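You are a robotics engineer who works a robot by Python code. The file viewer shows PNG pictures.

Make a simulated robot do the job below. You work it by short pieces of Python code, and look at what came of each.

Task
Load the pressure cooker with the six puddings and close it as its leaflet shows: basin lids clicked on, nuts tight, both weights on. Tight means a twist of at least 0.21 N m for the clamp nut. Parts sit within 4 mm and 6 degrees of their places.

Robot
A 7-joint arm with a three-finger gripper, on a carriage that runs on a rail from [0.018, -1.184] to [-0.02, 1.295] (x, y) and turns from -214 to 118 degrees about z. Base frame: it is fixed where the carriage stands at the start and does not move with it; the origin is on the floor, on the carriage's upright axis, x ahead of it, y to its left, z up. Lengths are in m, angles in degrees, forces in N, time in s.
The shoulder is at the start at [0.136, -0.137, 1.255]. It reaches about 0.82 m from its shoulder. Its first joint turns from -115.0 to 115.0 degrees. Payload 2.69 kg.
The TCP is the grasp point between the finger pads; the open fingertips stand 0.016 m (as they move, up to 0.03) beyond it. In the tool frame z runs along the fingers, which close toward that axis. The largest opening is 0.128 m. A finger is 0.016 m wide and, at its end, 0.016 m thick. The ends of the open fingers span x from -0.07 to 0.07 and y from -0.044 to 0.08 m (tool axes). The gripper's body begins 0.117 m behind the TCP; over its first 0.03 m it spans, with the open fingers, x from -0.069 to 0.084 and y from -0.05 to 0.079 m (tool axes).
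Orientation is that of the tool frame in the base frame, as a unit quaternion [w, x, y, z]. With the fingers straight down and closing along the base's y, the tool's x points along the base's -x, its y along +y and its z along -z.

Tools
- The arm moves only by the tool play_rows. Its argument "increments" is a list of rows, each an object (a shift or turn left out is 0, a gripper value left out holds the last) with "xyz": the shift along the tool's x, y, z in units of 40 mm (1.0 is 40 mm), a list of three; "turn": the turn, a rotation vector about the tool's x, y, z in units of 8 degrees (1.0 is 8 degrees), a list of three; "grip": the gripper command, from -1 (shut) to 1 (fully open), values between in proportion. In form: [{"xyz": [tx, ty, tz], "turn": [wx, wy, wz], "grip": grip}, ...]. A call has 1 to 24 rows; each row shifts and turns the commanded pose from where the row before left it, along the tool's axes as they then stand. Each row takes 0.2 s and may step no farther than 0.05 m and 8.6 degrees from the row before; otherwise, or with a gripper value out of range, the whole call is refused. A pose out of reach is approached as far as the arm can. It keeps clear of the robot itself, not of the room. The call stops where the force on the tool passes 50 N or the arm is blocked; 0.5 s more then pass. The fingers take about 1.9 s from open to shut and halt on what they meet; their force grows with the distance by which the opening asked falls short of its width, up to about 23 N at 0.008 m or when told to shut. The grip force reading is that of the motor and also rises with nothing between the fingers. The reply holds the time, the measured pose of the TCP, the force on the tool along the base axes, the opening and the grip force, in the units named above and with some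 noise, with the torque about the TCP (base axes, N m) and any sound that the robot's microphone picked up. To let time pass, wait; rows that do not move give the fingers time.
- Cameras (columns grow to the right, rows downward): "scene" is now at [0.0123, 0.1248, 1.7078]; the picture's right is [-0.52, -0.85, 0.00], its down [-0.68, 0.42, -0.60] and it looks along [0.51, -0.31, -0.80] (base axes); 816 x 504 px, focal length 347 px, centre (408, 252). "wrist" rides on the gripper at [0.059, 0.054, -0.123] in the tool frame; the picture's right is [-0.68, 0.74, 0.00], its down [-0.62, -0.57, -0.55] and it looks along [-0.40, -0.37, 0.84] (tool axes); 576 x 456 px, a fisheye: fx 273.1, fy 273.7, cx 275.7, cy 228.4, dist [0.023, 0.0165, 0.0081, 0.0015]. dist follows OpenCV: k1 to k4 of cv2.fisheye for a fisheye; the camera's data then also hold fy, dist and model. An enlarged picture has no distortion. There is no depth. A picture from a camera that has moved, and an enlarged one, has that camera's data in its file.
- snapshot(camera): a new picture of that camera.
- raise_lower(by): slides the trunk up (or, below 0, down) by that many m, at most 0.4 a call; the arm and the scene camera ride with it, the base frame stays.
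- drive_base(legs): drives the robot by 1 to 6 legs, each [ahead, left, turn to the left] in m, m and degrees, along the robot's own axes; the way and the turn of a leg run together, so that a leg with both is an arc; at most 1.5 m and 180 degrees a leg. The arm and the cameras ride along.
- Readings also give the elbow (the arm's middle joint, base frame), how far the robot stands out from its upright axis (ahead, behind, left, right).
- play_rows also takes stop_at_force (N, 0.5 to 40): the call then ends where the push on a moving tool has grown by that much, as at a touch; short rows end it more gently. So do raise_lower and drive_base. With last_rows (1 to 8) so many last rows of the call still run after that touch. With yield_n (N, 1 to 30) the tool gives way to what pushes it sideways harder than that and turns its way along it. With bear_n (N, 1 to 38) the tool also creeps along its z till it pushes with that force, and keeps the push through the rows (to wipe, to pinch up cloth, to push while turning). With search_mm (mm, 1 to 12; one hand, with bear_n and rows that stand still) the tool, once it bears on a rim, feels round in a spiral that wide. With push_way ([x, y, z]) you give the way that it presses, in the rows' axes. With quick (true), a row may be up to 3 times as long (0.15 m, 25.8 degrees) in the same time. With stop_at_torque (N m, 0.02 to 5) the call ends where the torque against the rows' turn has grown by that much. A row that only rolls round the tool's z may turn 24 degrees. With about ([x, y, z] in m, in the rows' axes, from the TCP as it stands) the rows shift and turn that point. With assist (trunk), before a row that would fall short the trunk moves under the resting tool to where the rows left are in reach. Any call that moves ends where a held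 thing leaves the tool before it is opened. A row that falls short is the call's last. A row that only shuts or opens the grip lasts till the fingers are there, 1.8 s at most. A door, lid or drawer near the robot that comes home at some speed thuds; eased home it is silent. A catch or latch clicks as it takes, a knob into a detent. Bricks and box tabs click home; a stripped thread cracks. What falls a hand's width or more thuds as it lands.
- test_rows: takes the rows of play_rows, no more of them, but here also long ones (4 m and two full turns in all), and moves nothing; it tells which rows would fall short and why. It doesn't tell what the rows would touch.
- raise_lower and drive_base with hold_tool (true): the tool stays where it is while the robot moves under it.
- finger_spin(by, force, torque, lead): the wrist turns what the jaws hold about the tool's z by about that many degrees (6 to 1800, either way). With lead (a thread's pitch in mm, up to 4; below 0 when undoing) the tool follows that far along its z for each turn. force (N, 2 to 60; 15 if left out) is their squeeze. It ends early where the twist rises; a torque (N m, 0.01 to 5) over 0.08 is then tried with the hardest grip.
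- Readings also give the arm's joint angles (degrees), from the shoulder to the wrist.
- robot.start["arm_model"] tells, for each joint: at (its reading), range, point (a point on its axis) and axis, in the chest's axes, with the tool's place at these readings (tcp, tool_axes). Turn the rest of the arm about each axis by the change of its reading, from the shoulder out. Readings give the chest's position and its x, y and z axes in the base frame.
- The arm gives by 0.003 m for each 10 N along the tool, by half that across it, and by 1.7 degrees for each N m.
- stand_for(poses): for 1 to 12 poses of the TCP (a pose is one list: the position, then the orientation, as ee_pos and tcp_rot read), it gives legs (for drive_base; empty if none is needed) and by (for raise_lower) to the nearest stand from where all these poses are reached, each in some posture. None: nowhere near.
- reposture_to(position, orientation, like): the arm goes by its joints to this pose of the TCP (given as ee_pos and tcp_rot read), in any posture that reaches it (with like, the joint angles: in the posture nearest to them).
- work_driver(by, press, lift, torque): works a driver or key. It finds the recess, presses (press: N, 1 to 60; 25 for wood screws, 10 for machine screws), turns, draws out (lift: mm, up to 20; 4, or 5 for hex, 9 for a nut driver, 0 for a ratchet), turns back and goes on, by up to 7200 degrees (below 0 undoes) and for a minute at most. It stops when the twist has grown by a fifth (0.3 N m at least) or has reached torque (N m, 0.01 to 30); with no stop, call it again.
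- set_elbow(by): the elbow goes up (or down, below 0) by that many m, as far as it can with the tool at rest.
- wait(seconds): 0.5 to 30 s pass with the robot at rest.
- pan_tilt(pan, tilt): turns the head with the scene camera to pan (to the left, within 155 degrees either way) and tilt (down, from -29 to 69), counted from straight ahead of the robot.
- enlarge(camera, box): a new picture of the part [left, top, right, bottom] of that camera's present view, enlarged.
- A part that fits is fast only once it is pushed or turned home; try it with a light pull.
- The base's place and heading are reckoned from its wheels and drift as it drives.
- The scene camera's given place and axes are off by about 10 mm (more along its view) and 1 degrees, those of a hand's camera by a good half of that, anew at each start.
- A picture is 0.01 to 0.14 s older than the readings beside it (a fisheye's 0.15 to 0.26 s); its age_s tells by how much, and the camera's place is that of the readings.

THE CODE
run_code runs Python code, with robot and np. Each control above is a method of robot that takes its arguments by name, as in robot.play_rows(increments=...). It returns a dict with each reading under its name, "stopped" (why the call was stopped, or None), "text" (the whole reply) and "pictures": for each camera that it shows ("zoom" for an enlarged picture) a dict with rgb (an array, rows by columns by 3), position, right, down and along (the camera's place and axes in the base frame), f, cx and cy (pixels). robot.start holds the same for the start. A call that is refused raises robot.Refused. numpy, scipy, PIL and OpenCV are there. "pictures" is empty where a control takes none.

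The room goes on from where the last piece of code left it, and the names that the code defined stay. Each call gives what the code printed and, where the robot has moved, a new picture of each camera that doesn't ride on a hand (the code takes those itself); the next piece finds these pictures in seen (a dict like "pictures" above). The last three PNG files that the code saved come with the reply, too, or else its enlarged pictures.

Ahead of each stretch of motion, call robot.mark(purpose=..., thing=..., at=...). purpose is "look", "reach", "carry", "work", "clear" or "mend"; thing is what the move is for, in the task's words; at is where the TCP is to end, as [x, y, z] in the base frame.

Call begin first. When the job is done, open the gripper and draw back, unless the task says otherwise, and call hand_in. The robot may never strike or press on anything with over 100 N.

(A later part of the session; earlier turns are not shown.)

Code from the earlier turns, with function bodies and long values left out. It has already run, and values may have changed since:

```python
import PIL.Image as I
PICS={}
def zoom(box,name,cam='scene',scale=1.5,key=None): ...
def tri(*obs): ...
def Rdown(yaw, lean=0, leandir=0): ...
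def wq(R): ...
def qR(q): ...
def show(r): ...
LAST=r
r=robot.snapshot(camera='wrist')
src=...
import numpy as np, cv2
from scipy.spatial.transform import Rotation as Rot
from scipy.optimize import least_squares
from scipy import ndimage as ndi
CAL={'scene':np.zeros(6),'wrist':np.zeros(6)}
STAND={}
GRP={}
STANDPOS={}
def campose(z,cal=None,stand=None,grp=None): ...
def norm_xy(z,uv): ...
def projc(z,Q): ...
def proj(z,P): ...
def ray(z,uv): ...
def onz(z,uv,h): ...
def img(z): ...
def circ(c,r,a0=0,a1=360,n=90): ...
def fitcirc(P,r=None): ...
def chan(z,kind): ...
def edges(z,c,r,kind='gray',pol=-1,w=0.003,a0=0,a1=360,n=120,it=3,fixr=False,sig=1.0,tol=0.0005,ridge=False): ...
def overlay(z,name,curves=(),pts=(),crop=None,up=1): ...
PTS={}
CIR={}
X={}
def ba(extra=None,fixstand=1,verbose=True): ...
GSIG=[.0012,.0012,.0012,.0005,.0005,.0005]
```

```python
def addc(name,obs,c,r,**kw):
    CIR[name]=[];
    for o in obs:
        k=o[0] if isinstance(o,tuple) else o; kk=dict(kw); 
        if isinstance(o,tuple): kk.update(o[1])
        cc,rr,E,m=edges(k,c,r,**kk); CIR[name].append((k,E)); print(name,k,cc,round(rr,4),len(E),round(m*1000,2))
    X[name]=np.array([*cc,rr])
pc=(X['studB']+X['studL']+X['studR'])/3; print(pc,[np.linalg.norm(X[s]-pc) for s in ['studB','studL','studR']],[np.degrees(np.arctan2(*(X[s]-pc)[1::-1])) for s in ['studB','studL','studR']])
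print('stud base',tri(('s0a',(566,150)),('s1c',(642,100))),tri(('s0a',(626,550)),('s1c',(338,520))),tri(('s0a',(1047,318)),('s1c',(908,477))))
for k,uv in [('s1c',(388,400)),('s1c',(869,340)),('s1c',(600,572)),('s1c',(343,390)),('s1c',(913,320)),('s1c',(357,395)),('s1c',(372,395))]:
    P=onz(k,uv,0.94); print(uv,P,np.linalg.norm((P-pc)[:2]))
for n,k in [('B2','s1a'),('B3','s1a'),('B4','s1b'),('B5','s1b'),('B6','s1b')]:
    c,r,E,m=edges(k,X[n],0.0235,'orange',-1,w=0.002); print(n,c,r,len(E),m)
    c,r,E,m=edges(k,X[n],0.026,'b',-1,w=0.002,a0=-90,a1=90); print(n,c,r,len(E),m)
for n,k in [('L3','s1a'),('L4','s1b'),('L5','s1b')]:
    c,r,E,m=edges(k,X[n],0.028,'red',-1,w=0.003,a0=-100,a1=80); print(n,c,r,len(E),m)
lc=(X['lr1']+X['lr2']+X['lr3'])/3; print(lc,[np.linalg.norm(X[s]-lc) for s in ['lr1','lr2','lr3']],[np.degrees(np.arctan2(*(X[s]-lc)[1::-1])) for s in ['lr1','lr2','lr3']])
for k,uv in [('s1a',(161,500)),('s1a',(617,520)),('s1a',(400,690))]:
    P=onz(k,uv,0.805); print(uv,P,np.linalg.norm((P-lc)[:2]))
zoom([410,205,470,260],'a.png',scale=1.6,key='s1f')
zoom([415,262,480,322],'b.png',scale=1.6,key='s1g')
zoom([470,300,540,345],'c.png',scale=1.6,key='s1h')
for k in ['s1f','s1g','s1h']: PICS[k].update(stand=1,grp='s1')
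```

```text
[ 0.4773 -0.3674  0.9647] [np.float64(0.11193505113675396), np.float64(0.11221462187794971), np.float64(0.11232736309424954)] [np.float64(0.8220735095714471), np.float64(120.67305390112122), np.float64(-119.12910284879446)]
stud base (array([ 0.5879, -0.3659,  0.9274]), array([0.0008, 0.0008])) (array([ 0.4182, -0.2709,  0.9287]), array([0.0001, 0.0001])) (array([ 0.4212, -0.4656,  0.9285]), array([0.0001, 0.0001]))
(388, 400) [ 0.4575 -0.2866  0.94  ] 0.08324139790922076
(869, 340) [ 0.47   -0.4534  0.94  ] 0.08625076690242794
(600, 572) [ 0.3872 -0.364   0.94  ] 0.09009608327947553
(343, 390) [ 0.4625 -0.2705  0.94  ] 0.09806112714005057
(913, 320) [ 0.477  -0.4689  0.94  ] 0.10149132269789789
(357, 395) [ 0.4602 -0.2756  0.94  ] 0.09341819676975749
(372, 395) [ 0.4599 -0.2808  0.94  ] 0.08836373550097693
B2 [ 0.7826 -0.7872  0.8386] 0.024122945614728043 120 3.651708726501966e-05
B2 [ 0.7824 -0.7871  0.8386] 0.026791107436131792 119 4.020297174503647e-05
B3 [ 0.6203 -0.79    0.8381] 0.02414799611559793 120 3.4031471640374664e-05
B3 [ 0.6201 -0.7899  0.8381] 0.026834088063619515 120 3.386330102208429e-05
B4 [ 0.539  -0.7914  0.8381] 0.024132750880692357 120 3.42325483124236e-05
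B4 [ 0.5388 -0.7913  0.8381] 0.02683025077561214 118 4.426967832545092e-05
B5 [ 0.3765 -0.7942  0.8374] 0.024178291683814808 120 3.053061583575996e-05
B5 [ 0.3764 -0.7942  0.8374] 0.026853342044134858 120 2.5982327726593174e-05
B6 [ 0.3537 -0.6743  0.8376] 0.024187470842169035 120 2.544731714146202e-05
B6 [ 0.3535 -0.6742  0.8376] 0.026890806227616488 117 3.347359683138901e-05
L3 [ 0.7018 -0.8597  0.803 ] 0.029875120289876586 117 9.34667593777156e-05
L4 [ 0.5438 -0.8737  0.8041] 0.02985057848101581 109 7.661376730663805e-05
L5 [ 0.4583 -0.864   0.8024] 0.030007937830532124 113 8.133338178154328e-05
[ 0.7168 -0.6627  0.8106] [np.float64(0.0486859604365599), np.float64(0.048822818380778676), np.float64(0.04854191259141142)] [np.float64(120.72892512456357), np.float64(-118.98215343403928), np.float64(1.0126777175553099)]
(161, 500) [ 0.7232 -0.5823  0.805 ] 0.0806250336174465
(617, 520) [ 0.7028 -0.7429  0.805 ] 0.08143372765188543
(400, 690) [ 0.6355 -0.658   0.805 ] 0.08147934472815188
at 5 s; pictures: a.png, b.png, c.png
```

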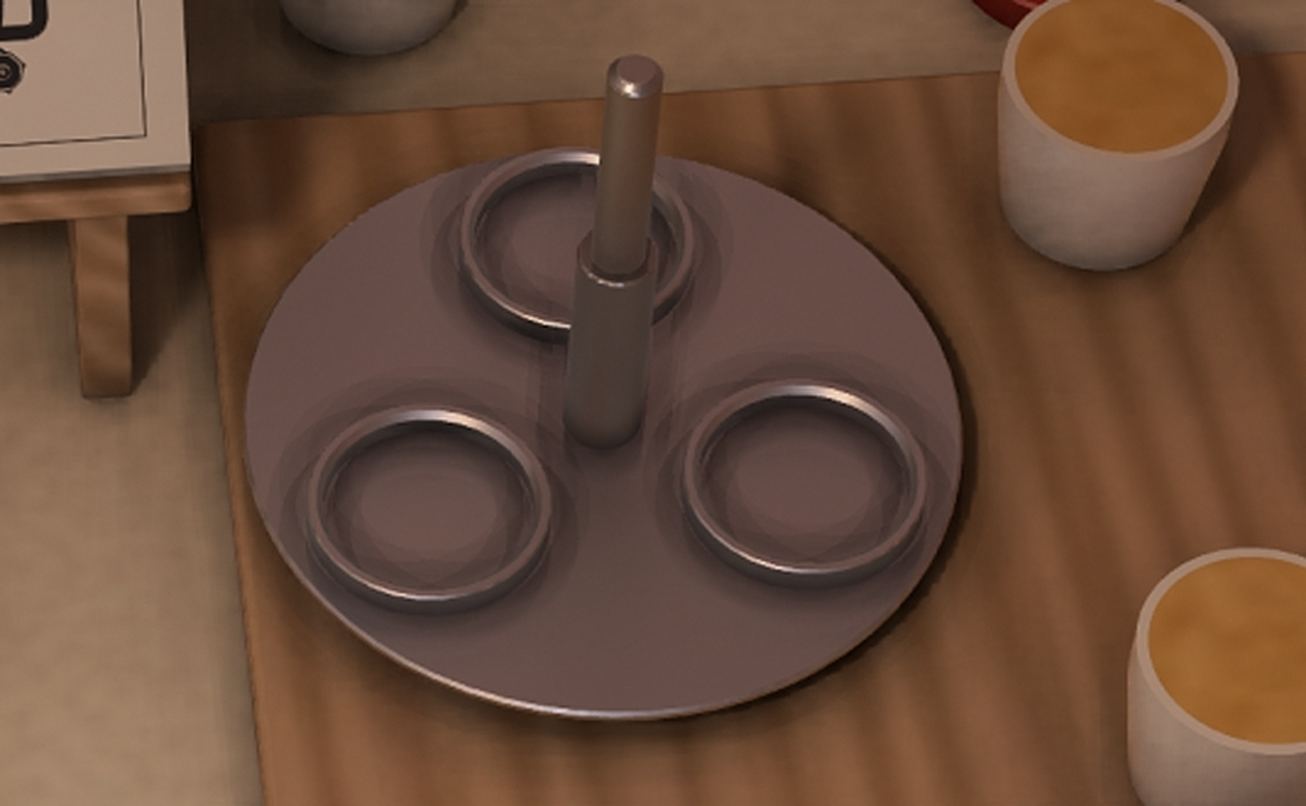

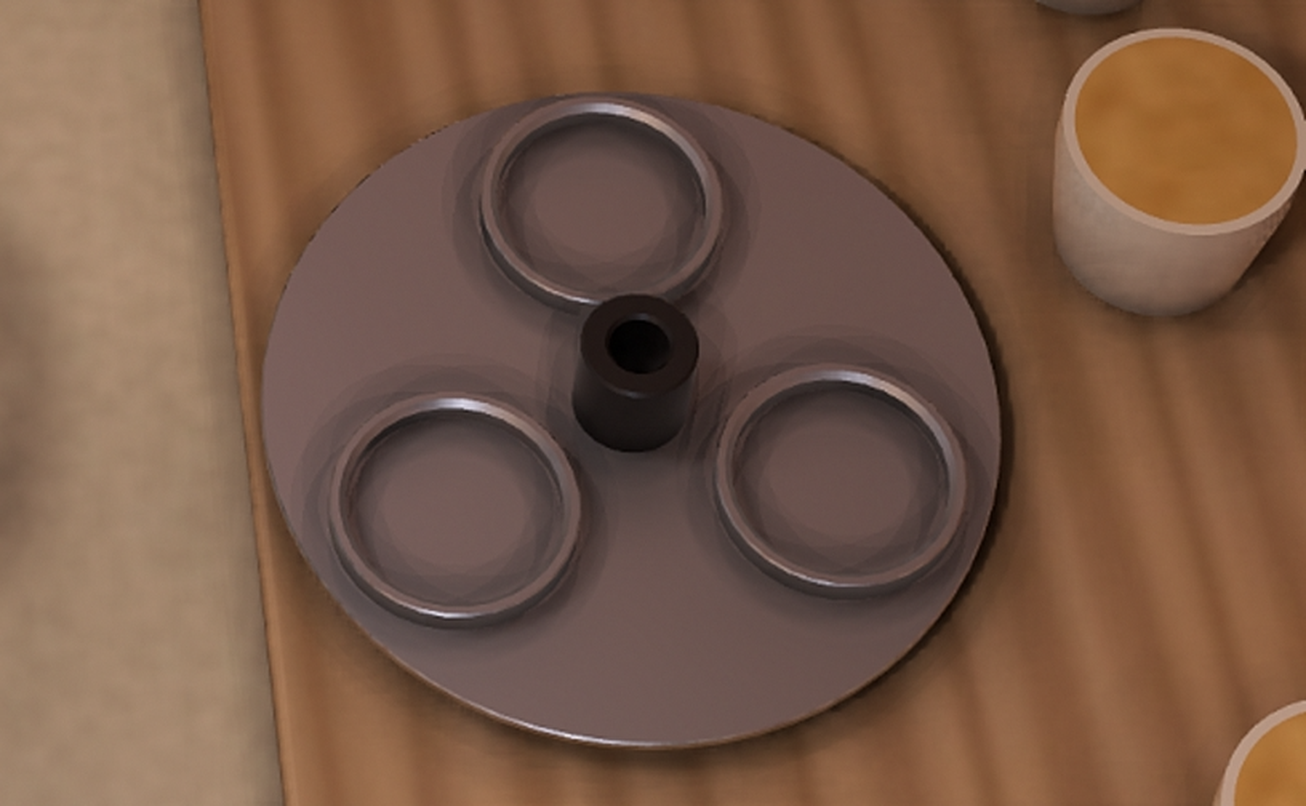

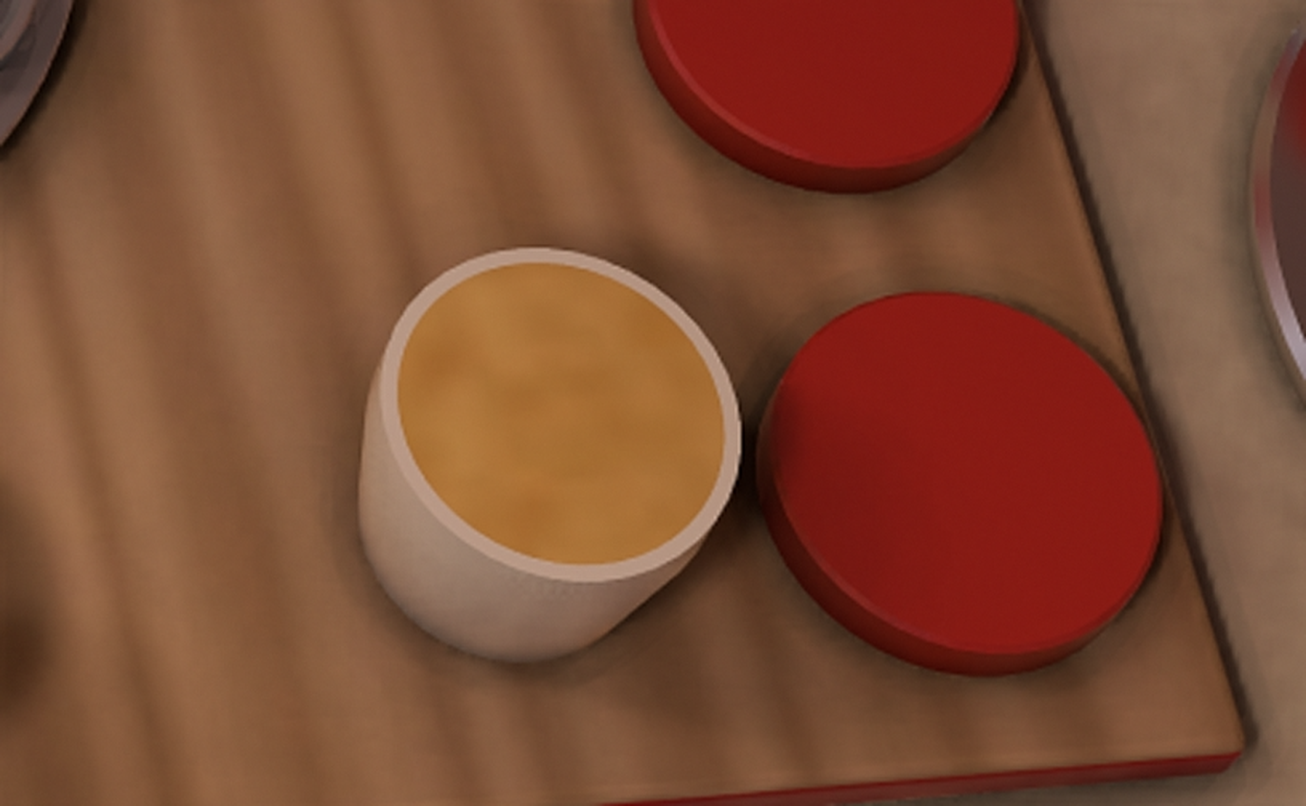

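```python
src2=r'''
from scipy.spatial.transform import Slerp
from scipy.interpolate import PchipInterpolator
AM=robot.start['arm_model']
def fk(q):
    p=np.array(AM['tcp'],float); R=np.array(AM['tool_axes'],float).T
    for i in range(6,-1,-1):
        a=np.array(AM['axis'][i],float); a/=np.linalg.norm(a); o=np.array(AM['point'][i],float)
        Q=Rot.from_rotvec(a*np.radians(q[i]-AM['at'][i])).as_matrix()
        p=Q@(p-o)+o; R=Q@R
    return p,R
def fkbase(r):
    p,R=fk(r['joint angles']); C=np.array(r['chest axes'],float).T
    return np.array(r['chest position'])+C@p, C@R
ST={'p':None,'R':None,'g':1.0}
LOG=[]
def note(r):
    global LAST
    LAST=r; LOG.append({k:v for k,v in r.items() if k!='pictures'})
    return r
def meas(r=None):
    r=r or LAST; return np.array(r['ee_pos'],float),qR(r['tcp_rot'])
def sync(r=None):
    ST['p'],ST['R']=meas(r)
def gval(width): return float(np.clip(width/0.064-1,-1,1))
def rows_from(poses,grips=None,p0=None,R0=None):
    p=ST['p'] if p0 is None else p0; R=ST['R'] if R0 is None else R0; rows=[]
    for i,(P,Q) in enumerate(poses):
        row={'xyz':(R.inv().apply(P-p)/0.04).tolist(),'turn':(np.degrees((R.inv()*Q).as_rotvec())/8).tolist()}
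        if grips is not None and grips[i] is not None: row['grip']=float(grips[i])
        rows.append(row); p,R=P,Q
    return rows
def plan(wps,v=0.04,w=7.0,n=None,blend=0.03):
    """wps: list of (pos, Rot or None). Rounded polyline, eased at both ends."""
    P=[ST['p']];Q=[ST['R']]
    for p,R in wps: P.append(np.array(p,float)); Q.append(Q[-1] if R is None else R)
    dp=[];dq=[]
    for i in range(len(P)-1):
        L=max(np.linalg.norm(P[i+1]-P[i])/v,np.degrees((Q[i].inv()*Q[i+1]).magnitude())/w,0.02); m=max(int(L*40),1)
        t=np.arange(1,m+1)/m
        dp.append(P[i]+t[:,None]*(P[i+1]-P[i])); dq.append(Slerp([0,1],Rot.concatenate([Q[i],Q[i+1]]))(t).as_quat())
    dp=np.vstack([P[0]]+dp); dq=np.vstack([Q[0].as_quat()]+dq)
    for i in range(1,len(dq)):
        if dq[i]@dq[i-1]<0: dq[i]*=-1
    k=int(blend/v*40)
    if len(P)>2 and k>1:
        def sm(a):
            b=np.vstack([np.repeat(a[:1],k,0),a,np.repeat(a[-1:],k,0)])
            return ndi.uniform_filter1d(b,k,axis=0,mode='nearest')
        dp=sm(dp); dq=sm(dq)
    RR=Rot.from_quat(dq)
    ds=np.maximum(np.linalg.norm(np.diff(dp,axis=0),axis=1)/v,np.degrees((RR[:-1].inv()*RR[1:]).magnitude())/w)+1e-9
    s=np.r_[0,np.cumsum(ds)]; L=s[-1]
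    if n is None: n=int(np.ceil(L+1.3)) if L>0.6 else 1
    wt=np.ones(n)
    if n>=5: wt[0]=0.55; wt[-1]=0.35; wt[-2]=0.8
    elif n>=2: wt[0]=0.8; wt[-1]=0.6
    u=np.cumsum(wt)/wt.sum()*L
    pp=np.stack([np.interp(u,s,dp[:,j]) for j in range(3)],1); qq=np.stack([np.interp(u,s,dq[:,j]) for j in range(4)],1)
    out=[(pp[i],Rot.from_quat(qq[i])) for i in range(n)]; out[-1]=(P[-1],Q[-1])
    return out
def test(poses):
    txt=robot.test_rows(increments=rows_from(poses[:24] if len(poses)<=24 else [poses[int(i)] for i in np.linspace(0,len(poses)-1,24)]))['text']; return txt
def brief(r):
    p,R=meas(r); e=(p-ST['p'])*1000; er=np.degrees((R*ST['R'].inv()).as_rotvec())
    extra=[l for l in r['text'].split('\n') if l.split(':')[0] not in ('t','ee_pos','tcp_rot','ft_force','ft_torque','grip_width','gripper_force','joint angles','elbow','trunk travel left (down, up)','robot x, y, heading','stands out','chest position','chest axes','head pan, tilt')]
    print('t',r['t'],'p',p,'err',e.round(1),er.round(2),'F',list(r['ft_force']),'T',list(r['ft_torque']),'w',r['grip_width'],'gf',r['gripper_force'],'q',np.round(r['joint angles']).astype(int).tolist(),'chest z',r['chest position'][2],extra)
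def play(poses,width=None,gstart=0,hold=0,grips=None,**kw):
    poses=list(poses)+[poses[-1]]*hold; n=len(poses)
    if grips is None:
        grips=[None]*n
        if width is not None:
            grips[min(gstart,n-1)]=gval(width); ST['g']=gval(width)
    nc=int(np.ceil(n/24)); m=int(np.ceil(n/nc))
    for i in range(0,n,m):
        r=note(robot.play_rows(increments=rows_from(poses[i:i+m],grips[i:i+m]),**kw))
        ST['p'],ST['R']=poses[min(i+m,n)-1]
        brief(r)
        if r['stopped']:
            sync(r); break
    return r
def go(wps,width=None,gstart=0,hold=0,v=0.04,w=7.0,n=None,blend=0.03,**kw):
    return play(plan(wps,v,w,n,blend),width,gstart,hold,**kw)
def grip(width):
    ST['g']=gval(width); r=note(robot.play_rows(increments=[{'grip':ST['g']}])); brief(r); return r
CUR={'stand':1,'n':0}
def tag(z,key):
    z['stand']=CUR['stand']; z['grp']='%s%.2f'%(z['cam'][0],LAST['t']); z['read']=LOG[-1] if LOG else None
    PICS[key]=z; return z
def snap(key,cam='wrist',name=None,scale=2):
    z=dict(robot.snapshot(camera=cam)['pictures'][cam]); z['cam']=cam; z['scale']=scale; tag(z,key)
    if name: I.fromarray(img(z)).save(name)
    return z
def zm(key,box,cam='wrist',name=None,scale=None):
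    z=dict(robot.enlarge(camera=cam,box=[int(round(b)) for b in box])['pictures']['zoom']); z['cam']=cam; z['scale']=scale or (2 if cam=='wrist' else 1.6); tag(z,key)
    if name: I.fromarray(img(z)).save(name)
    return z
def zat(key,P,rad,cam='wrist',name=None,scale=None):
    """enlarge round a 3D point"""
    z=snap('_'+cam,cam,scale=1); P=np.array(P,float)[:3]
    uv=proj(z,np.vstack([circ(P,rad,n=24),P+[0,0,rad*0.3],P-[0,0,rad*0.3]])); H,W=z['rgb'].shape[:2]
    b=[max(uv[:,0].min(),0),max(uv[:,1].min(),0),min(uv[:,0].max(),W),min(uv[:,1].max(),H)]
    return zm(key,b,cam,name,scale)
'''
open('mot.py','w').write(src2); exec(src2)
note(LAST); sync(); print(fkbase(LAST),ST['p'])
pc=np.array([0.4765,-0.3674,0.932])
for k in ['s1c','s0a']:
    for zz in [0.926,0.930,0.934]:
        c,r,E,m=edges(k,[pc[0],pc[1],zz],0.0865,'gray',+1,w=0.004,a0=60,a1=300,n=200); print(k,c,r,len(E),m)
overlay('s1c','a.png',pts=[edges('s1c',pc,0.0865,'gray',+1,w=0.004,a0=60,a1=300,n=200)[2]],curves=[circ([0.4765,-0.3674,0.786],0.0865,n=200)])
ST['R']=Rdown(0)
p=plan([([0.42,-0.90,1.08],Rdown(0)),([0.717,-0.663,1.0],Rdown(0))]); print(len(p),test(p))
```

```text
(array([ 0.1888, -1.1596,  1.0977]), array([[-1.    ,  0.0036,  0.0002],
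       [ 0.0036,  1.    , -0.0003],
       [-0.0002, -0.0003, -1.    ]])) [ 0.1902 -1.16    1.0987]
s1c [ 0.479  -0.3666  0.926 ] 0.08575290495250106 189 8.168833324535829e-05
s1c [ 0.4766 -0.3675  0.93  ] 0.0853198709062868 189 8.133676046573335e-05
s1c [ 0.4743 -0.3683  0.934 ] 0.08488683918797633 189 8.098565271756619e-05
s0a [ 0.4782 -0.3688  0.926 ] 0.0846834784095324 187 0.0001118426649912782
s0a [ 0.4758 -0.3663  0.93  ] 0.08425753707280238 187 0.00011117889253654117
s0a [ 0.4745 -0.3655  0.934 ] 0.08549375034824584 163 0.00014929158844823737
20 every row is in reach
at 5 s; pictures: scene, a.png
```

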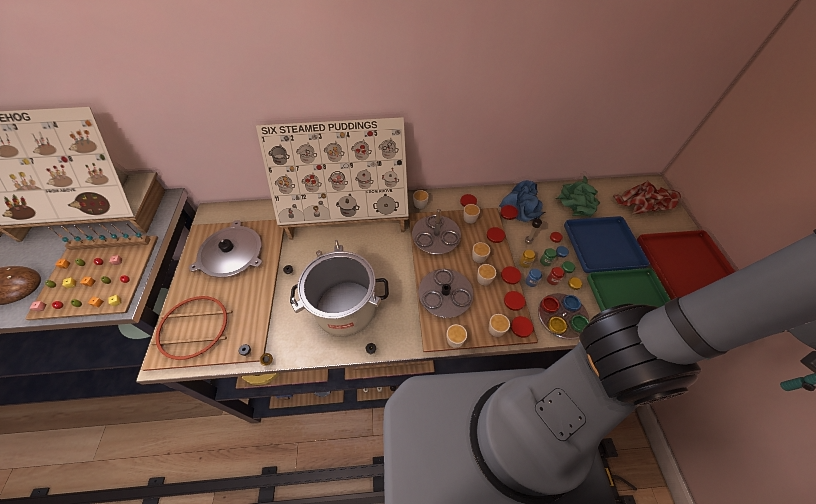

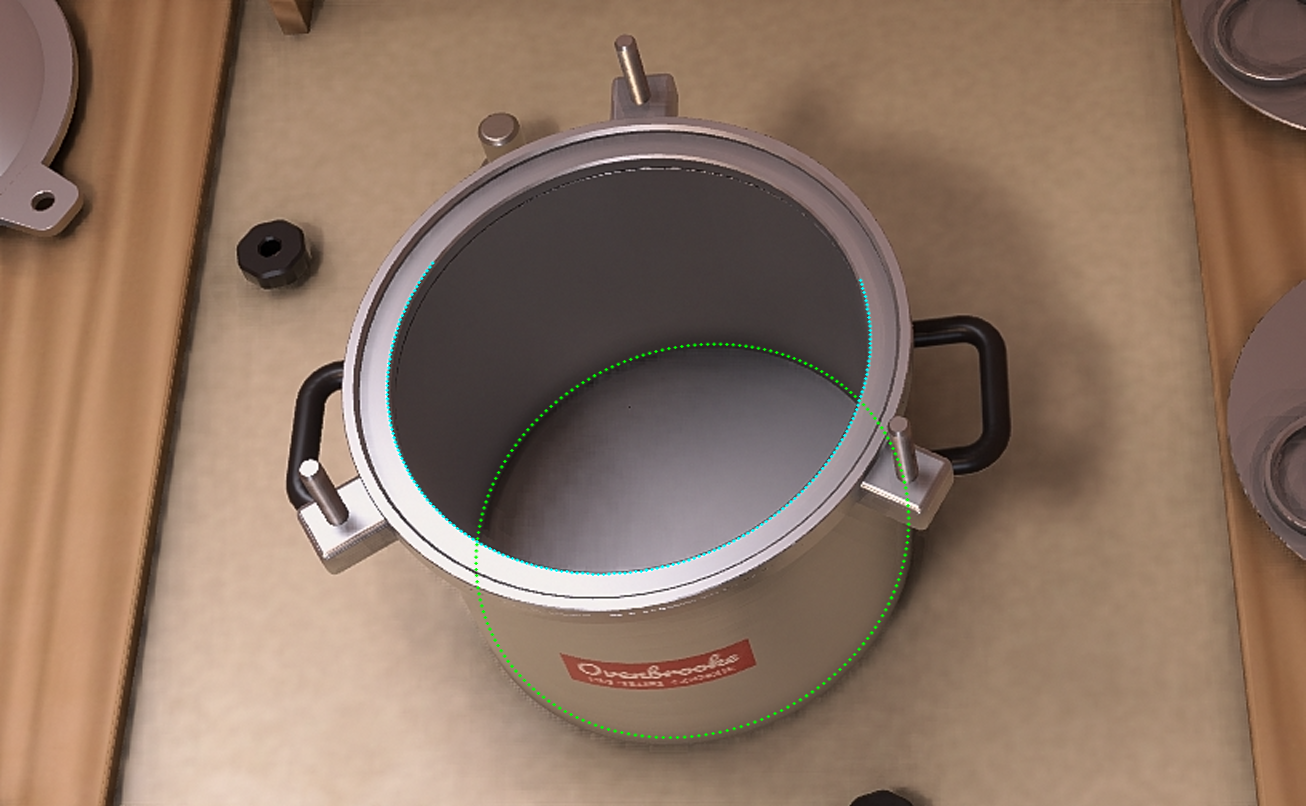

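```python
robot.mark(purpose='reach',thing='lower rack',at=[0.717,-0.663,0.925])
r=note(robot.raise_lower(by=-0.08)); sync(); brief(r)
ST['R']=Rdown(0.15)
p=plan([([0.44,-0.88,1.02],Rdown(45))]); print(test(p))
r=play(p,width=0.09)
snap('w2',name='a.png');
```

```text
t 6.8 p [ 0.1901 -1.1596  1.021 ] err [0. 0. 0.] [0. 0. 0.] F [-0.8, -0.4, -1.0] T [0.01, 0.01, 0.03] w 0.1281 gf 0.0 q [61, 22, 23, 113, -13, 51, -96] chest z 1.1938 []
every row is in reach
t 9.4 p [ 0.4436 -0.8819  1.0162] err [ 3.6 -1.9 -3.8] [-0.18  0.42 -0.59] F [0.0, 0.0, 0.4] T [0.01, 0.04, 0.02] w 0.0902 gf 0.0 q [22, 6, 13, 132, -11, 41, -84] chest z 1.1937 ["joints allow a turn about the tool's z of: [280.0, -100.0]"]
at 9 s; pictures: scene, a.png
```

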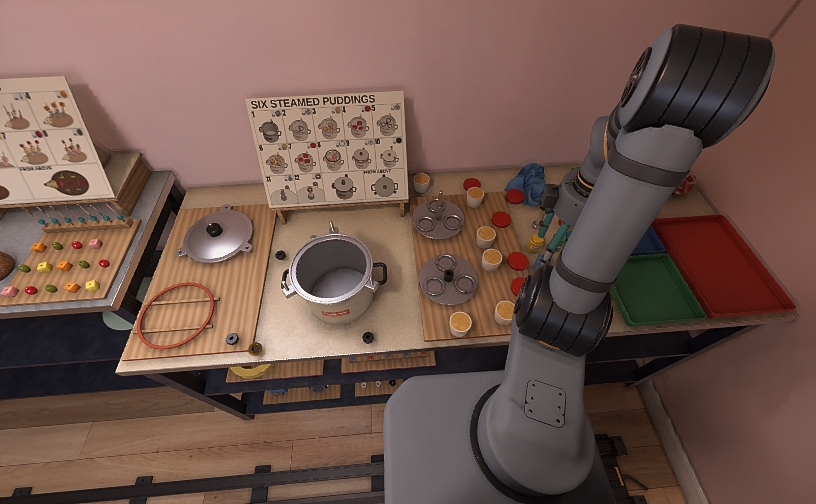

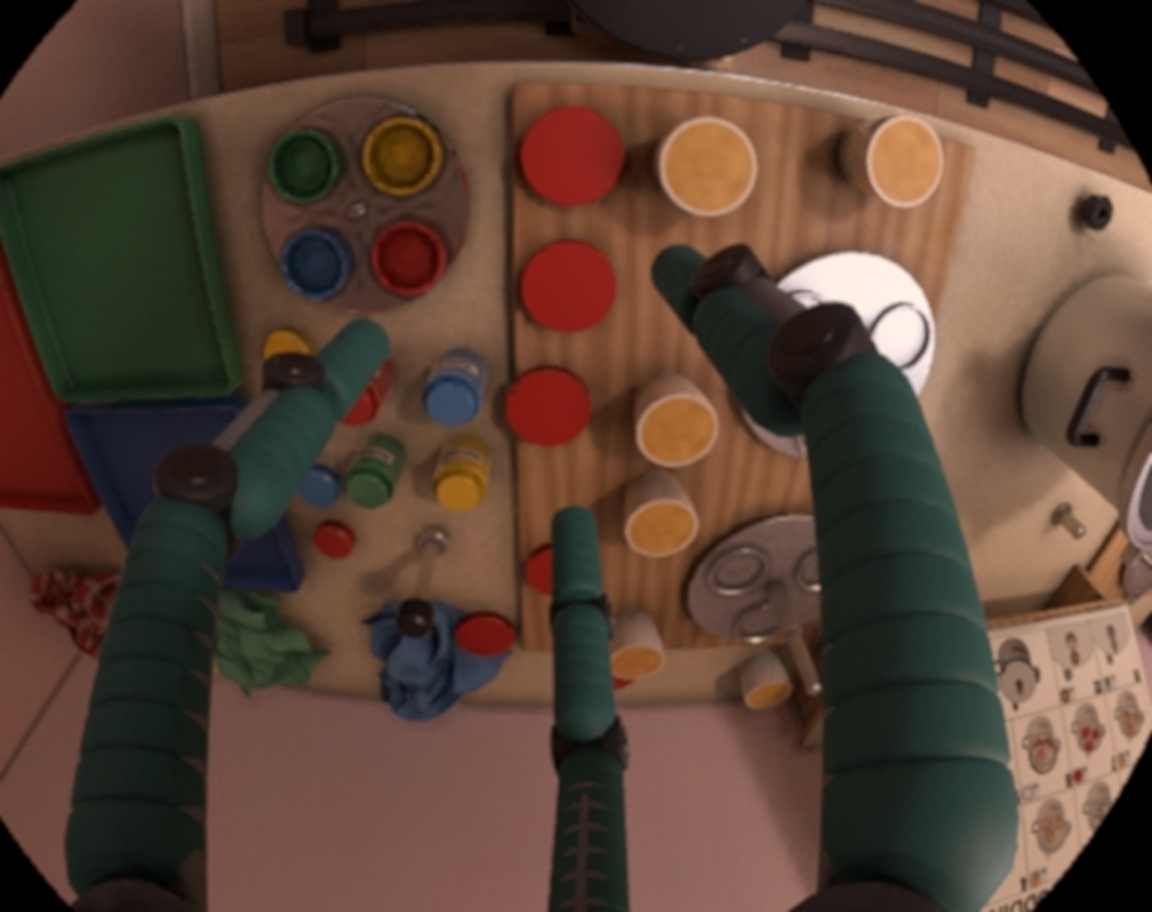

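```python
for i in range(3):
    r=note(robot.wait(seconds=0.5)); brief(r); print('   fk',fkbase(r)[0],r['tcp_rot'],r['joint angles'])
z=snap('w2')
print(z['position'], meas()[0]+meas()[1].apply([0.059,0.054,-0.123]))
```

```text
t 9.9 p [ 0.4431 -0.8824  1.0162] err [ 3.1 -2.4 -3.8] [-0.09  0.21 -0.69] F [-0.2, 0.6, -0.8] T [0.0, 0.0, -0.03] w 0.0902 gf 0.0 q [23, 6, 13, 132, -11, 41, -84] chest z 1.1937 ['mean force: [-0.44, -0.24, 0.21]']
   fk [ 0.4428 -0.8838  1.0161] [-0.002, -0.377, 0.926, 0.0] [22.7, 6.3, 12.9, 131.7, -11.0, 41.3, -84.0]
t 10.4 p [ 0.4432 -0.8838  1.0171] err [ 3.2 -3.8 -2.9] [-0.09  0.21 -0.69] F [0.6, 0.3, -0.2] T [0.02, 0.02, 0.03] w 0.0902 gf 0.1 q [23, 6, 13, 132, -11, 41, -84] chest z 1.1937 ['mean force: [0.19, -0.08, 0.09]']
   fk [ 0.4432 -0.8838  1.0161] [-0.002, -0.377, 0.926, 0.0] [22.7, 6.3, 12.9, 131.7, -10.9, 41.2, -84.0]
t 10.9 p [ 0.4432 -0.8837  1.0171] err [ 3.2 -3.7 -2.9] [-0.09  0.21 -0.69] F [-0.5, 0.2, 0.0] T [0.0, -0.02, -0.02] w 0.0902 gf 0.0 q [23, 6, 13, 132, -11, 41, -84] chest z 1.1937 ['mean force: [-0.43, 0.33, -0.06]']
   fk [ 0.4429 -0.8836  1.0161] [-0.002, -0.377, 0.926, 0.0] [22.7, 6.3, 12.9, 131.7, -10.9, 41.3, -84.0]
[ 0.3636 -0.8841  1.1402] [ 0.3637 -0.8861  1.1404]
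at 11 s; pictures: scene
```

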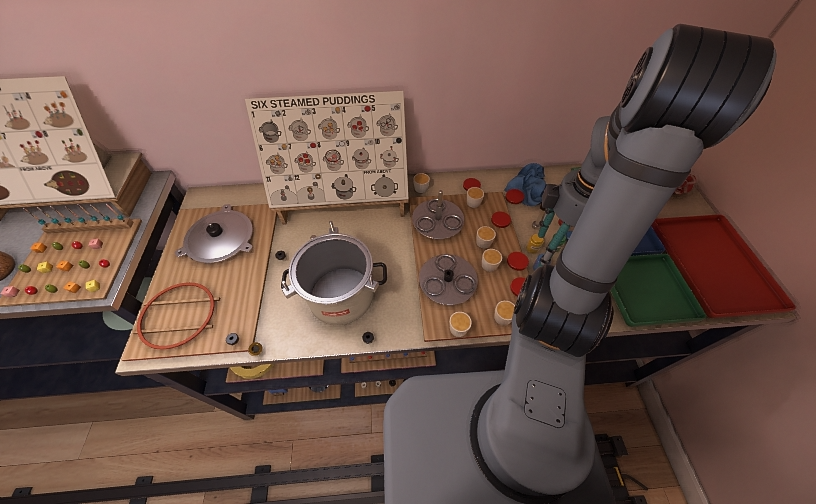

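```python
def camtool(z,r):
    p,R=meas(r); M=np.array([z['right'],z['down'],z['along']]).T
    return R.inv().apply(z['position']-p), R.inv().as_matrix()@M
print(camtool(PICS['w0'],robot.start)); print(camtool(PICS['w1'],LOG[0])); print(camtool(PICS['w2'],LAST))
print(PICS['w1']['position'],LOG[0]['ee_pos'])
for i in range(2):
    z=snap('tmp'); print(z['position'],z['right'],z['age_s'])
zm('w2a',[240,30,490,240],name='a.png')
zm('w2b',[220,170,430,380],name='b.png')
zm('s2a',[395,165,545,345],cam='scene',name='c.png');
```

```text
(array([ 0.0608,  0.0564, -0.124 ]), array([[-0.677 , -0.6145, -0.405 ],
       [ 0.7359, -0.5671, -0.3698],
       [-0.0024, -0.5484,  0.8362]]))
(array([ 0.0604,  0.0545, -0.1221]), array([[-0.678 , -0.6146, -0.4031],
       [ 0.735 , -0.5682, -0.37  ],
       [-0.0017, -0.5472,  0.837 ]]))
(array([ 0.0577,  0.0555, -0.1228]), array([[-0.6748, -0.6172, -0.4047],
       [ 0.738 , -0.5641, -0.3705],
       [ 0.0004, -0.5486,  0.836 ]]))
[ 0.1299 -1.1051  1.2207] [0.1902, -1.16, 1.0987]
[ 0.3636 -0.8841  1.1402] [-0.0326  0.9995 -0.0018] 0.167
[ 0.3636 -0.8841  1.1402] [-0.0326  0.9995 -0.0018] 0.167
at 11 s; pictures: a.png, b.png, c.png
```

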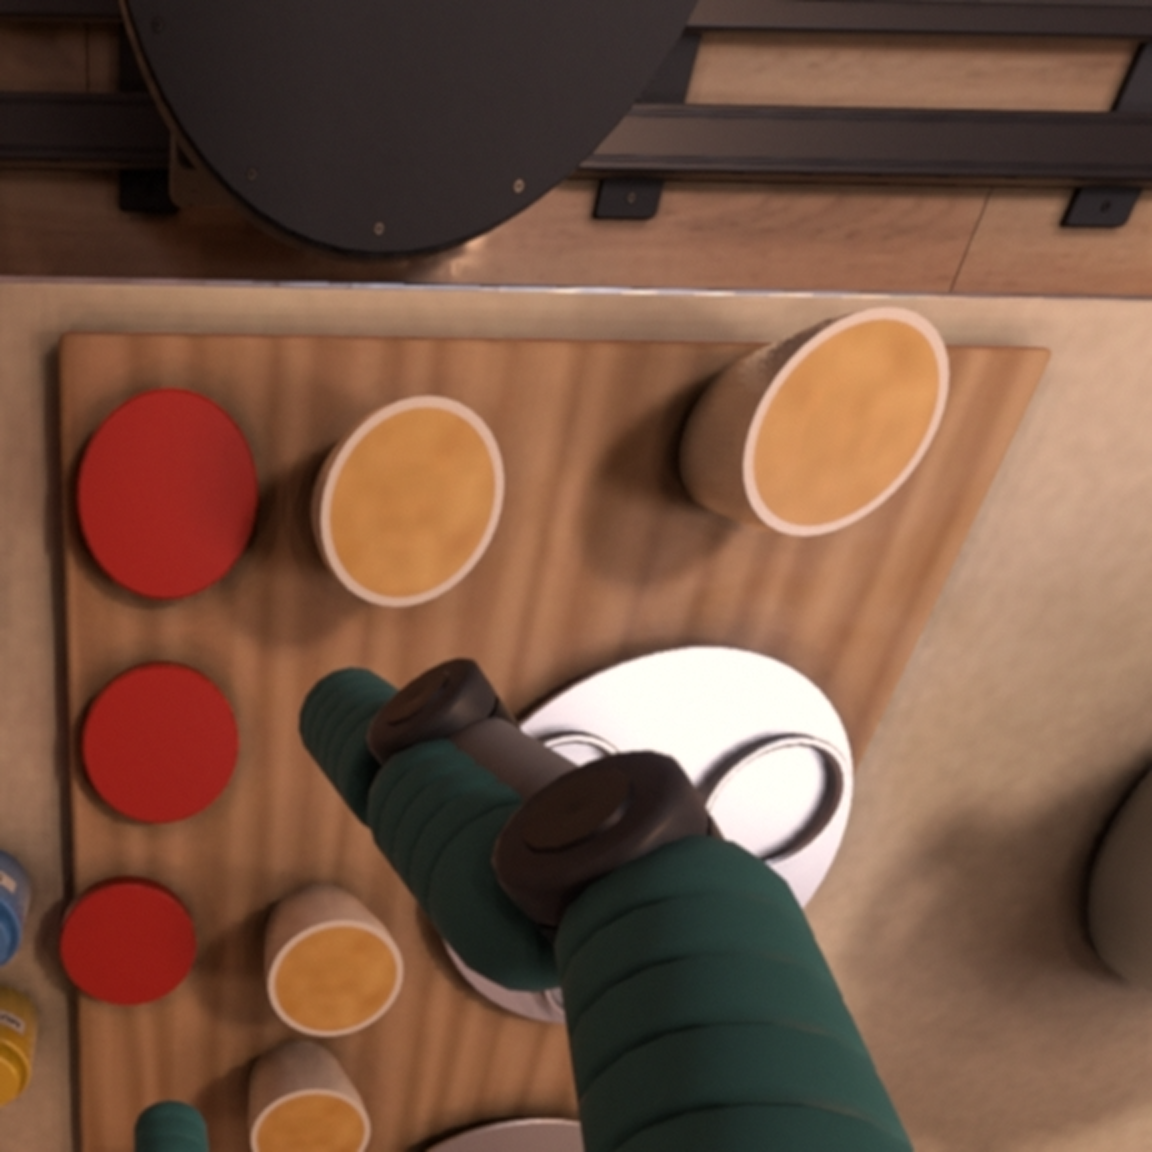

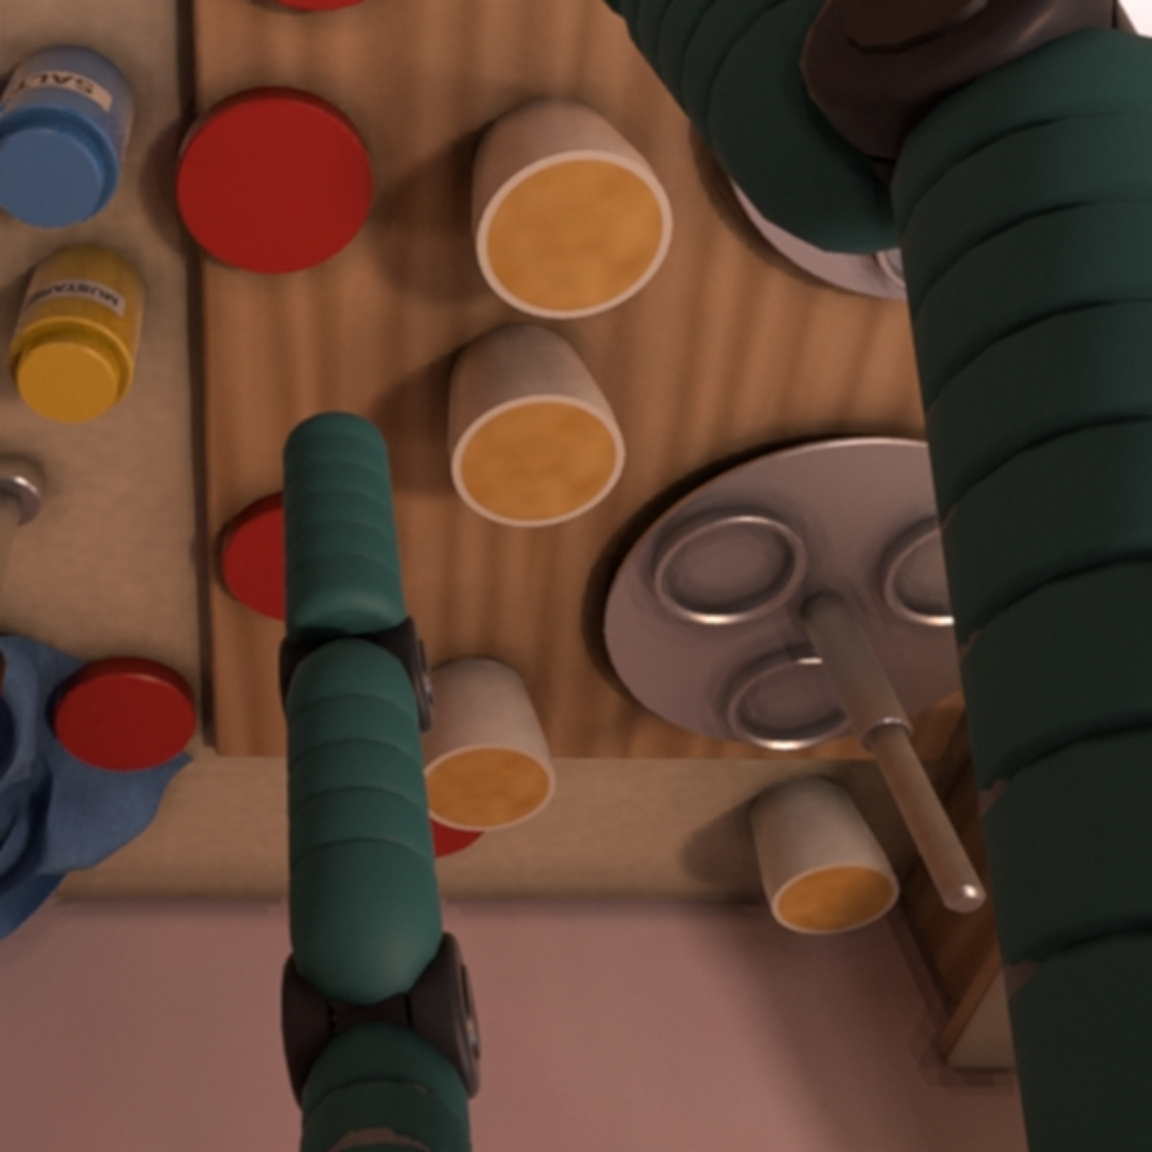

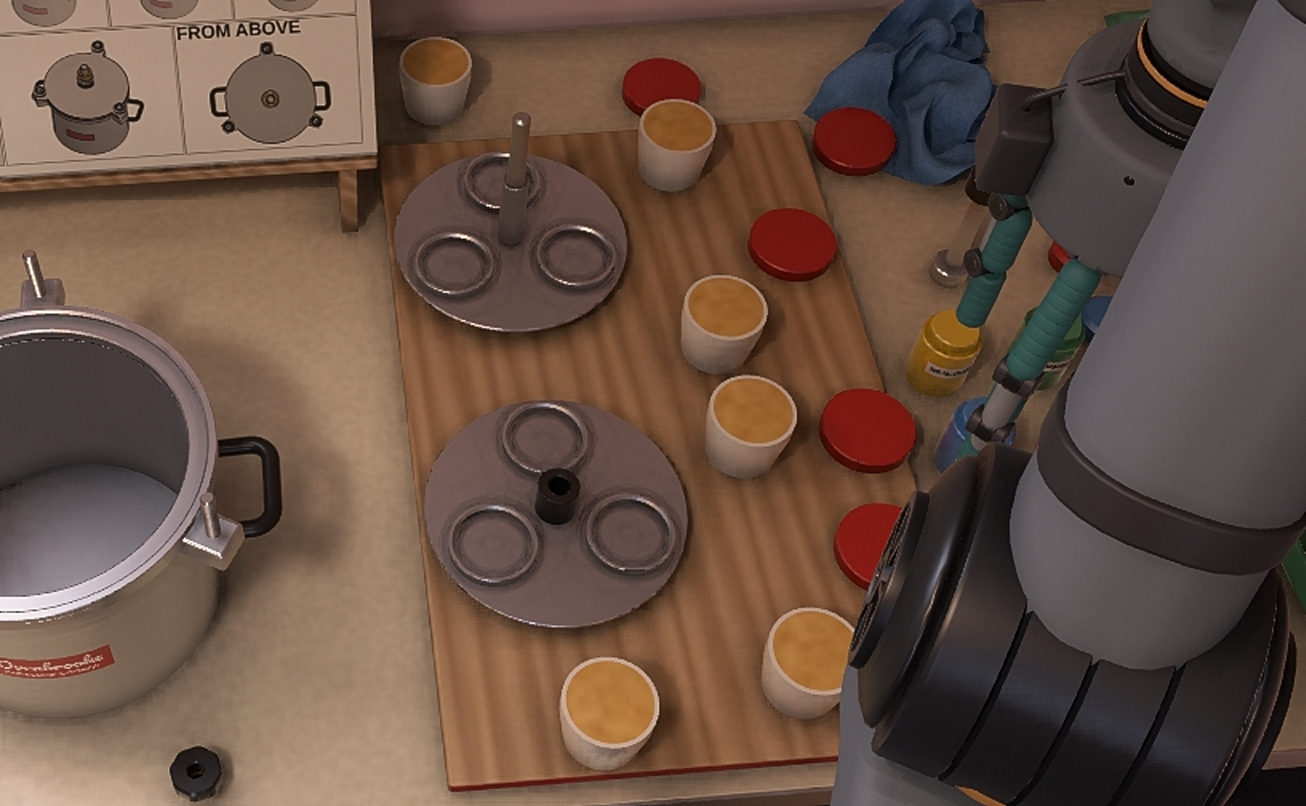

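```python
def autoc(k,c,r,kind,pol,search=0.008,a0=0,a1=360,**kw):
    z=PICS[k] if isinstance(k,str) else k
    G=ndi.gaussian_filter(chan(z,kind),1.5); best=(-1e9,None); c=np.array(c[:3],float)
    p,R=campose(z); A=circ(c,r-0.0008,a0,a1,48); B=circ(c,r+0.0008,a0,a1,48)
    g=np.arange(-search,search+1e-6,0.0007); O=np.array([[x,y,0] for x in g for y in g])
    ua=projc(z,((A[None]+O[:,None]).reshape(-1,3)-p)@R); ub=projc(z,((B[None]+O[:,None]).reshape(-1,3)-p)@R)
    d=(ndi.map_coordinates(G,ub.T[::-1],order=1,mode='nearest')-ndi.map_coordinates(G,ua.T[::-1],order=1,mode='nearest')).reshape(len(O),-1)
    d=np.abs(d) if pol==0 else d*pol
    s=np.clip(d,-15,15).mean(1); j=s.argmax()
    return edges(z,c+O[j],r,kind,pol,w=0.0015,a0=a0,a1=a1,**kw)+(s[j],)
def inview(k,c,m=15):
    z=PICS[k]; p,R=campose(z); q=(np.array(c[:3])-p)@R
    if q[2]<0.01: return False
    u=proj(z,np.array(c[:3]))[0]; H,W=img(z).shape[:2]; return m<u[0]<W-m and m<u[1]<H-m
for n in ['B1','B2','B3','B4','B5','B6']:
    PTS.pop(n,None); X[n]=np.r_[X[n][:3],0.0241]; CIR[n]=[]
def addpud(keys,names=('B1','B2','B3','B4','B5','B6'),minn=60):
    for n in names:
        for k in keys:
            if not inview(k,X[n]): continue
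            try: c,r,E,m,s=autoc(k,X[n],X[n][3],'orange',-1,search=0.012,tol=0.0003)
            except Exception as e: continue
            ok=len(E)>=minn and m<0.00015 and abs(r-X[n][3])<0.0012
            print(n,k,((c-X[n][:3])*1000).round(1),round(r*1000,2),len(E),round(m*1000,3),round(s,1),ok)
            if ok: CIR[n]=[o for o in CIR[n] if o[0]!=k]+[(k,E,0.0005)]
addpud(['s0b','s1a','s1b','s2a','w0a','w2a','w2b'])
PTS['post'].append(('w2b',(965,893),3))
PTS['cornerR'].append(('w2a',(63,335),2)); PTS['cornerL'].append(('w2a',(1050,350),2))
ba()
```

```text
B1 s0b [6.7 7.2 0. ] 23.57 42 0.202 1.0 False
B1 s1a [-0.1  0.3  0. ] 24.04 120 0.041 15.0 True
B1 s2a [-0.8 -0.7  0. ] 23.89 113 0.085 15.0 True
B1 w0a [-0.3  0.1  0. ] 22.97 68 0.16 10.0 False
B1 w2b [-0.8 -5.2  0. ] 23.48 105 0.152 14.7 False
B2 s0b [-0.9  0.4  0. ] 24.04 120 0.078 15.0 True
B2 s1a [-0.5  0.4  0. ] 24.12 120 0.037 15.0 True
B2 s2a [-0.9 -0.5  0. ] 23.96 113 0.089 14.6 True
B2 w0a [ 1.6 -1.3  0. ] 23.06 85 0.168 9.2 False
B2 w2b [ 1.  -2.4  0. ] 23.71 101 0.078 15.0 True
B3 s0b [-0.6  0.1  0. ] 24.03 120 0.063 15.0 True
B3 s1a [-0.1  0.3  0. ] 24.15 120 0.034 15.0 True
B3 s2a [-0.4 -0.6  0. ] 23.98 120 0.047 15.0 True
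<string>:70: RuntimeWarning: Mean of empty slice.
numpy/_core/_methods.py:136: RuntimeWarning: invalid value encountered in divide
  ret = um.true_divide(
numpy/_core/_methods.py:144: RuntimeWarning: invalid value encountered in scalar divide
  ret = ret.dtype.type(ret / rcount)
B3 w2a [ 1.5 -2.4  0. ] 23.83 73 0.052 10.1 True
B3 w2b [ 1.3 -2.4  0. ] 23.92 120 0.035 15.0 True
B4 s0b [-0.6  0.   0. ] 24.06 120 0.06 15.0 True
B4 s1b [-0.1  0.1  0. ] 24.13 120 0.034 15.0 True
B4 s2a [-0.3 -0.7  0. ] 24.04 119 0.062 15.0 True
B4 w0a [ 0.6 -1.7  0. ] 22.99 73 0.118 10.3 True
B4 w2a [ 1.3 -2.6  0. ] 23.85 120 0.046 15.0 True
B4 w2b [ 1.2 -2.6  0. ] 23.98 120 0.03 15.0 True
B5 s0b [-11.4  -8.7   0. ] 23.69 33 0.292 0.3 False
B5 s1b [ 0.1 -0.1  0. ] 24.18 120 0.031 15.0 True
B5 s2a [ 0.1 -0.8  0. ] 24.07 92 0.046 12.6 True
B5 w0a [ 0.6 -2.2  0. ] 23.44 107 0.14 14.0 True
B5 w2a [ 1.  -2.5  0. ] 24.09 120 0.03 15.0 True
B6 s0b [-12.5  -0.8   0. ] 24.0 41 0.281 0.1 False
B6 s1b [0.2 0.2 0. ] 24.19 120 0.025 15.0 True
B6 s2a [ 0.2 -0.6  0. ] 24.07 120 0.038 15.0 True
B6 w0a [ 0.6 -1.1  0. ] 23.69 115 0.092 15.0 True
B6 w2a [ 1.  -2.2  0. ] 24.08 120 0.03 15.0 True
cost 96.87594457401715 864
scene [ 1.04 -0.12  0.59] [  1.4   7.6 -23.8] sd [0.11 0.17 0.21] [3.3 3.9 6.8]
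wrist [-0.27  0.14  0.4 ] [4.7 3.3 6.9] sd [0.11 0.19 0.21] [2.7 3.7 5.9]
stand 0 [ 0.0005 -0.0017 -0.0017]
studB [ 0.5935 -0.3652  0.9656] sd [4.8 3.6 6.4] s0a:0.5 s1c:0.5
studL [ 0.4236 -0.27    0.9651] sd [4.3 4.  6.4] s0a:0.1 s1c:0.1
studR [ 0.4261 -0.4652  0.9651] sd [4.  3.  6.4] s0a:0.5 s1c:0.2 w0b:1.9
post [ 0.7211 -0.6626  0.924 ] sd [5.1 3.  6.5] s0b:0.1 s1a:0.4 w0a:0.4 w2b:1.7
hub [ 0.5029 -0.6666  0.8298] sd [4.2 2.6 6.8] s0b:0.5 s1b:0.3
lh1 [0.6425 0.1093 0.8084] sd [6.2 6.4 7.1] s0c:0.2 s1e:0.5 w0c:0.9
lh2 [ 0.6459 -0.0852  0.8075] sd [5.8 5.2 7. ] s0c:0.1 s1e:0.2 w0c:0.6
lh3 [0.8131 0.0146 0.8084] sd [6.9 6.  7.1] s0c:0.3 s1e:0.4 w0c:1.0
vent [0.699  0.013  0.8598] sd [6.2 5.9 6.9] s0c:0.1 s1e:0.2 w0c:0.7
nutA [ 0.3627 -0.1042  0.811 ] sd [4.6 5.  7. ] s0c:0.1 s1e:0.3 w0c:0.7
nutB [ 0.6204 -0.1831  0.8006] sd [5.3 4.6 6.9] s0a:0.1 s1c:0.1
weight [ 0.6621 -0.2819  0.821 ] sd [5.4 4.1 6.8] s0a:0.2 s1c:0.3
wring [ 0.3374 -0.1637  0.7993] sd [4.4 4.6 7. ] s0c:0.3 s1e:1.1 w0c:1.9
L1 [ 0.8778 -0.7987  0.7946] sd [6.2 3.9 7.1] s0b:0.1 s1a:0.1
L2 [ 0.8103 -0.9319  0.7969] sd [5.8 4.1 7.1] s0b:0.2 s1a:0.1
L3 [ 0.7072 -0.861   0.8052] sd [5.2 3.5 7. ] s0b:0.9 s1a:0.3
L4 [ 0.5486 -0.8758  0.8046] sd [4.6 3.2 7.2] s1b:0.1 w0a:0.2
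L5 [ 0.4628 -0.8659  0.8022] sd [4.2 3.  7.2] s1b:0.1 w0a:0.3
L6 [ 0.3815 -0.8682  0.7995] sd [4.5 2.5 7.6] s1b:0.1 w0a:1.2 w1:0.7
cornerR [ 0.338  -0.9015  0.7906] sd [3.8 2.8 6.9] s1b:0.3 w0a:0.1 w2a:0.7
cornerL [ 0.3332 -0.5855  0.7886] sd [3.6 2.5 6.9] s1b:0.7 w0a:1.4 w2a:0.9
lr1 [ 0.6971 -0.6213  0.812 ] sd [5.1 3.  6.9] s0b:0.2 s1a:0.1 w0a:0.2
lr2 [ 0.6983 -0.7062  0.8125] sd [5.1 3.  6.9] s0b:0.4 s1a:0.2 w0a:0.5
lr3 [ 0.7707 -0.6624  0.8123] sd [5.5 3.2 6.9] s0b:0.1 s1a:0.1
ur1 [ 0.478  -0.6251  0.8078] sd [4.1 2.6 6.9] s0b:0.4 s1b:0.2 w0a:0.5
ur3 [ 0.5514 -0.6658  0.8091] sd [4.4 2.7 6.9] s0b:0.4 s1b:0.5 w0a:1.1
leafBR [ 0.7537 -0.5721  0.865 ] sd [5.5 3.2 6.7] s0b:0.7 s1d:0.7 w0a:2.0
B1 [ 0.877  -0.6233  0.8302  0.0242] sd [6.6 3.5 7.5 0.2] s1a:0.1 s2a:0.1
B2 [ 0.7875 -0.7881  0.8412  0.0241] sd [5.4 3.3 6.7 0.2] s0b:0.1 s1a:0.1 s2a:0.1 w2b:0.2
B3 [ 0.6245 -0.7908  0.8404  0.0241] sd [4.5 2.9 6.6 0.2] s0b:0.1 s1a:0.2 s2a:0.1 w2a:0.2 w2b:0.1
B4 [ 0.5429 -0.7922  0.84    0.024 ] sd [4.2 2.7 6.6 0.2] s0b:0.3 s1b:0.3 s2a:0.2 w0a:0.7 w2a:0.2 w2b:0.1
B5 [ 0.3798 -0.795   0.8389  0.024 ] sd [3.7 2.4 6.6 0.2] s1b:0.3 s2a:0.2 w0a:0.5 w2a:0.1
B6 [ 0.3572 -0.6748  0.8381  0.0241] sd [3.6 2.3 6.6 0.2] s1b:0.2 s2a:0.1 w0a:0.3 w2a:0.1
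grp {'s0': ([0.01, 0.03, 0.01], [-0.0, 0.0, -0.2]), 's1': ([0.01, -0.0, -0.03], [0.1, -0.1, 0.1]), 's10.90': ([-0.0, -0.03, 0.01], [-0.1, 0.1, 0.1]), 'w0': ([0.03, 0.03, -0.03], [0.0, -0.0, -0.4]), 'w1': ([-0.0, -0.0, -0.0], [0.0, -0.0, 0.0]), 'w10.90': ([0.01, -0.04, 0.03], [-0.0, 0.0, 0.4])}
at 11 s; pictures: none, as the robot has not moved
```

```python
sync()
p=plan([([0.721,-0.663,0.99],Rdown(90))]); print(test(p))
r=play(p,width=0.054)
for i in range(2):
    r=note(robot.wait(seconds=0.5)); brief(r); z=snap('w3',name='a.png'); print(z['position'],z['right'],camtool(z,r)[0],fkbase(r)[0])
```

```text
every row is in reach
t 13.6 p [ 0.7179 -0.6596  0.991 ] err [-3.1  3.4  1. ] [-0.16  0.    0.32] F [-0.3, 0.7, -0.9] T [-0.01, -0.01, 0.0] w 0.0539 gf 0.0 q [2, -7, 57, 53, -24, 82, -109] chest z 1.1938 ["joints allow a turn about the tool's z of: [300.0, -60.0]"]
t 14.1 p [ 0.7179 -0.6597  0.9915] err [-3.1  3.3  1.5] [-0.16 -0.16  0.49] F [0.1, -0.1, 0.0] T [0.0, -0.02, 0.02] w 0.0539 gf 0.1 q [2, -7, 57, 54, -24, 82, -109] chest z 1.1937 ['mean force: [0.25, -0.22, 0.02]']
[ 0.6615 -0.718   1.1154] [-0.7407  0.6719 -0.0047] [ 0.0582  0.0565 -0.1239] [ 0.7176 -0.6606  0.9906]
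t 14.6 p [ 0.7179 -0.6597  0.9915] err [-3.1  3.3  1.5] [-0.16 -0.16  0.49] F [-0.2, -0.8, 0.5] T [0.01, 0.03, 0.02] w 0.0539 gf 0.0 q [2, -7, 57, 54, -24, 82, -109] chest z 1.1937 ['mean force: [-0.28, -0.08, 0.16]']
[ 0.6614 -0.718   1.1154] [-0.7407  0.6719 -0.005 ] [ 0.0582  0.0566 -0.1239] [ 0.717  -0.6608  0.9903]
at 15 s; pictures: scene, a.png
```

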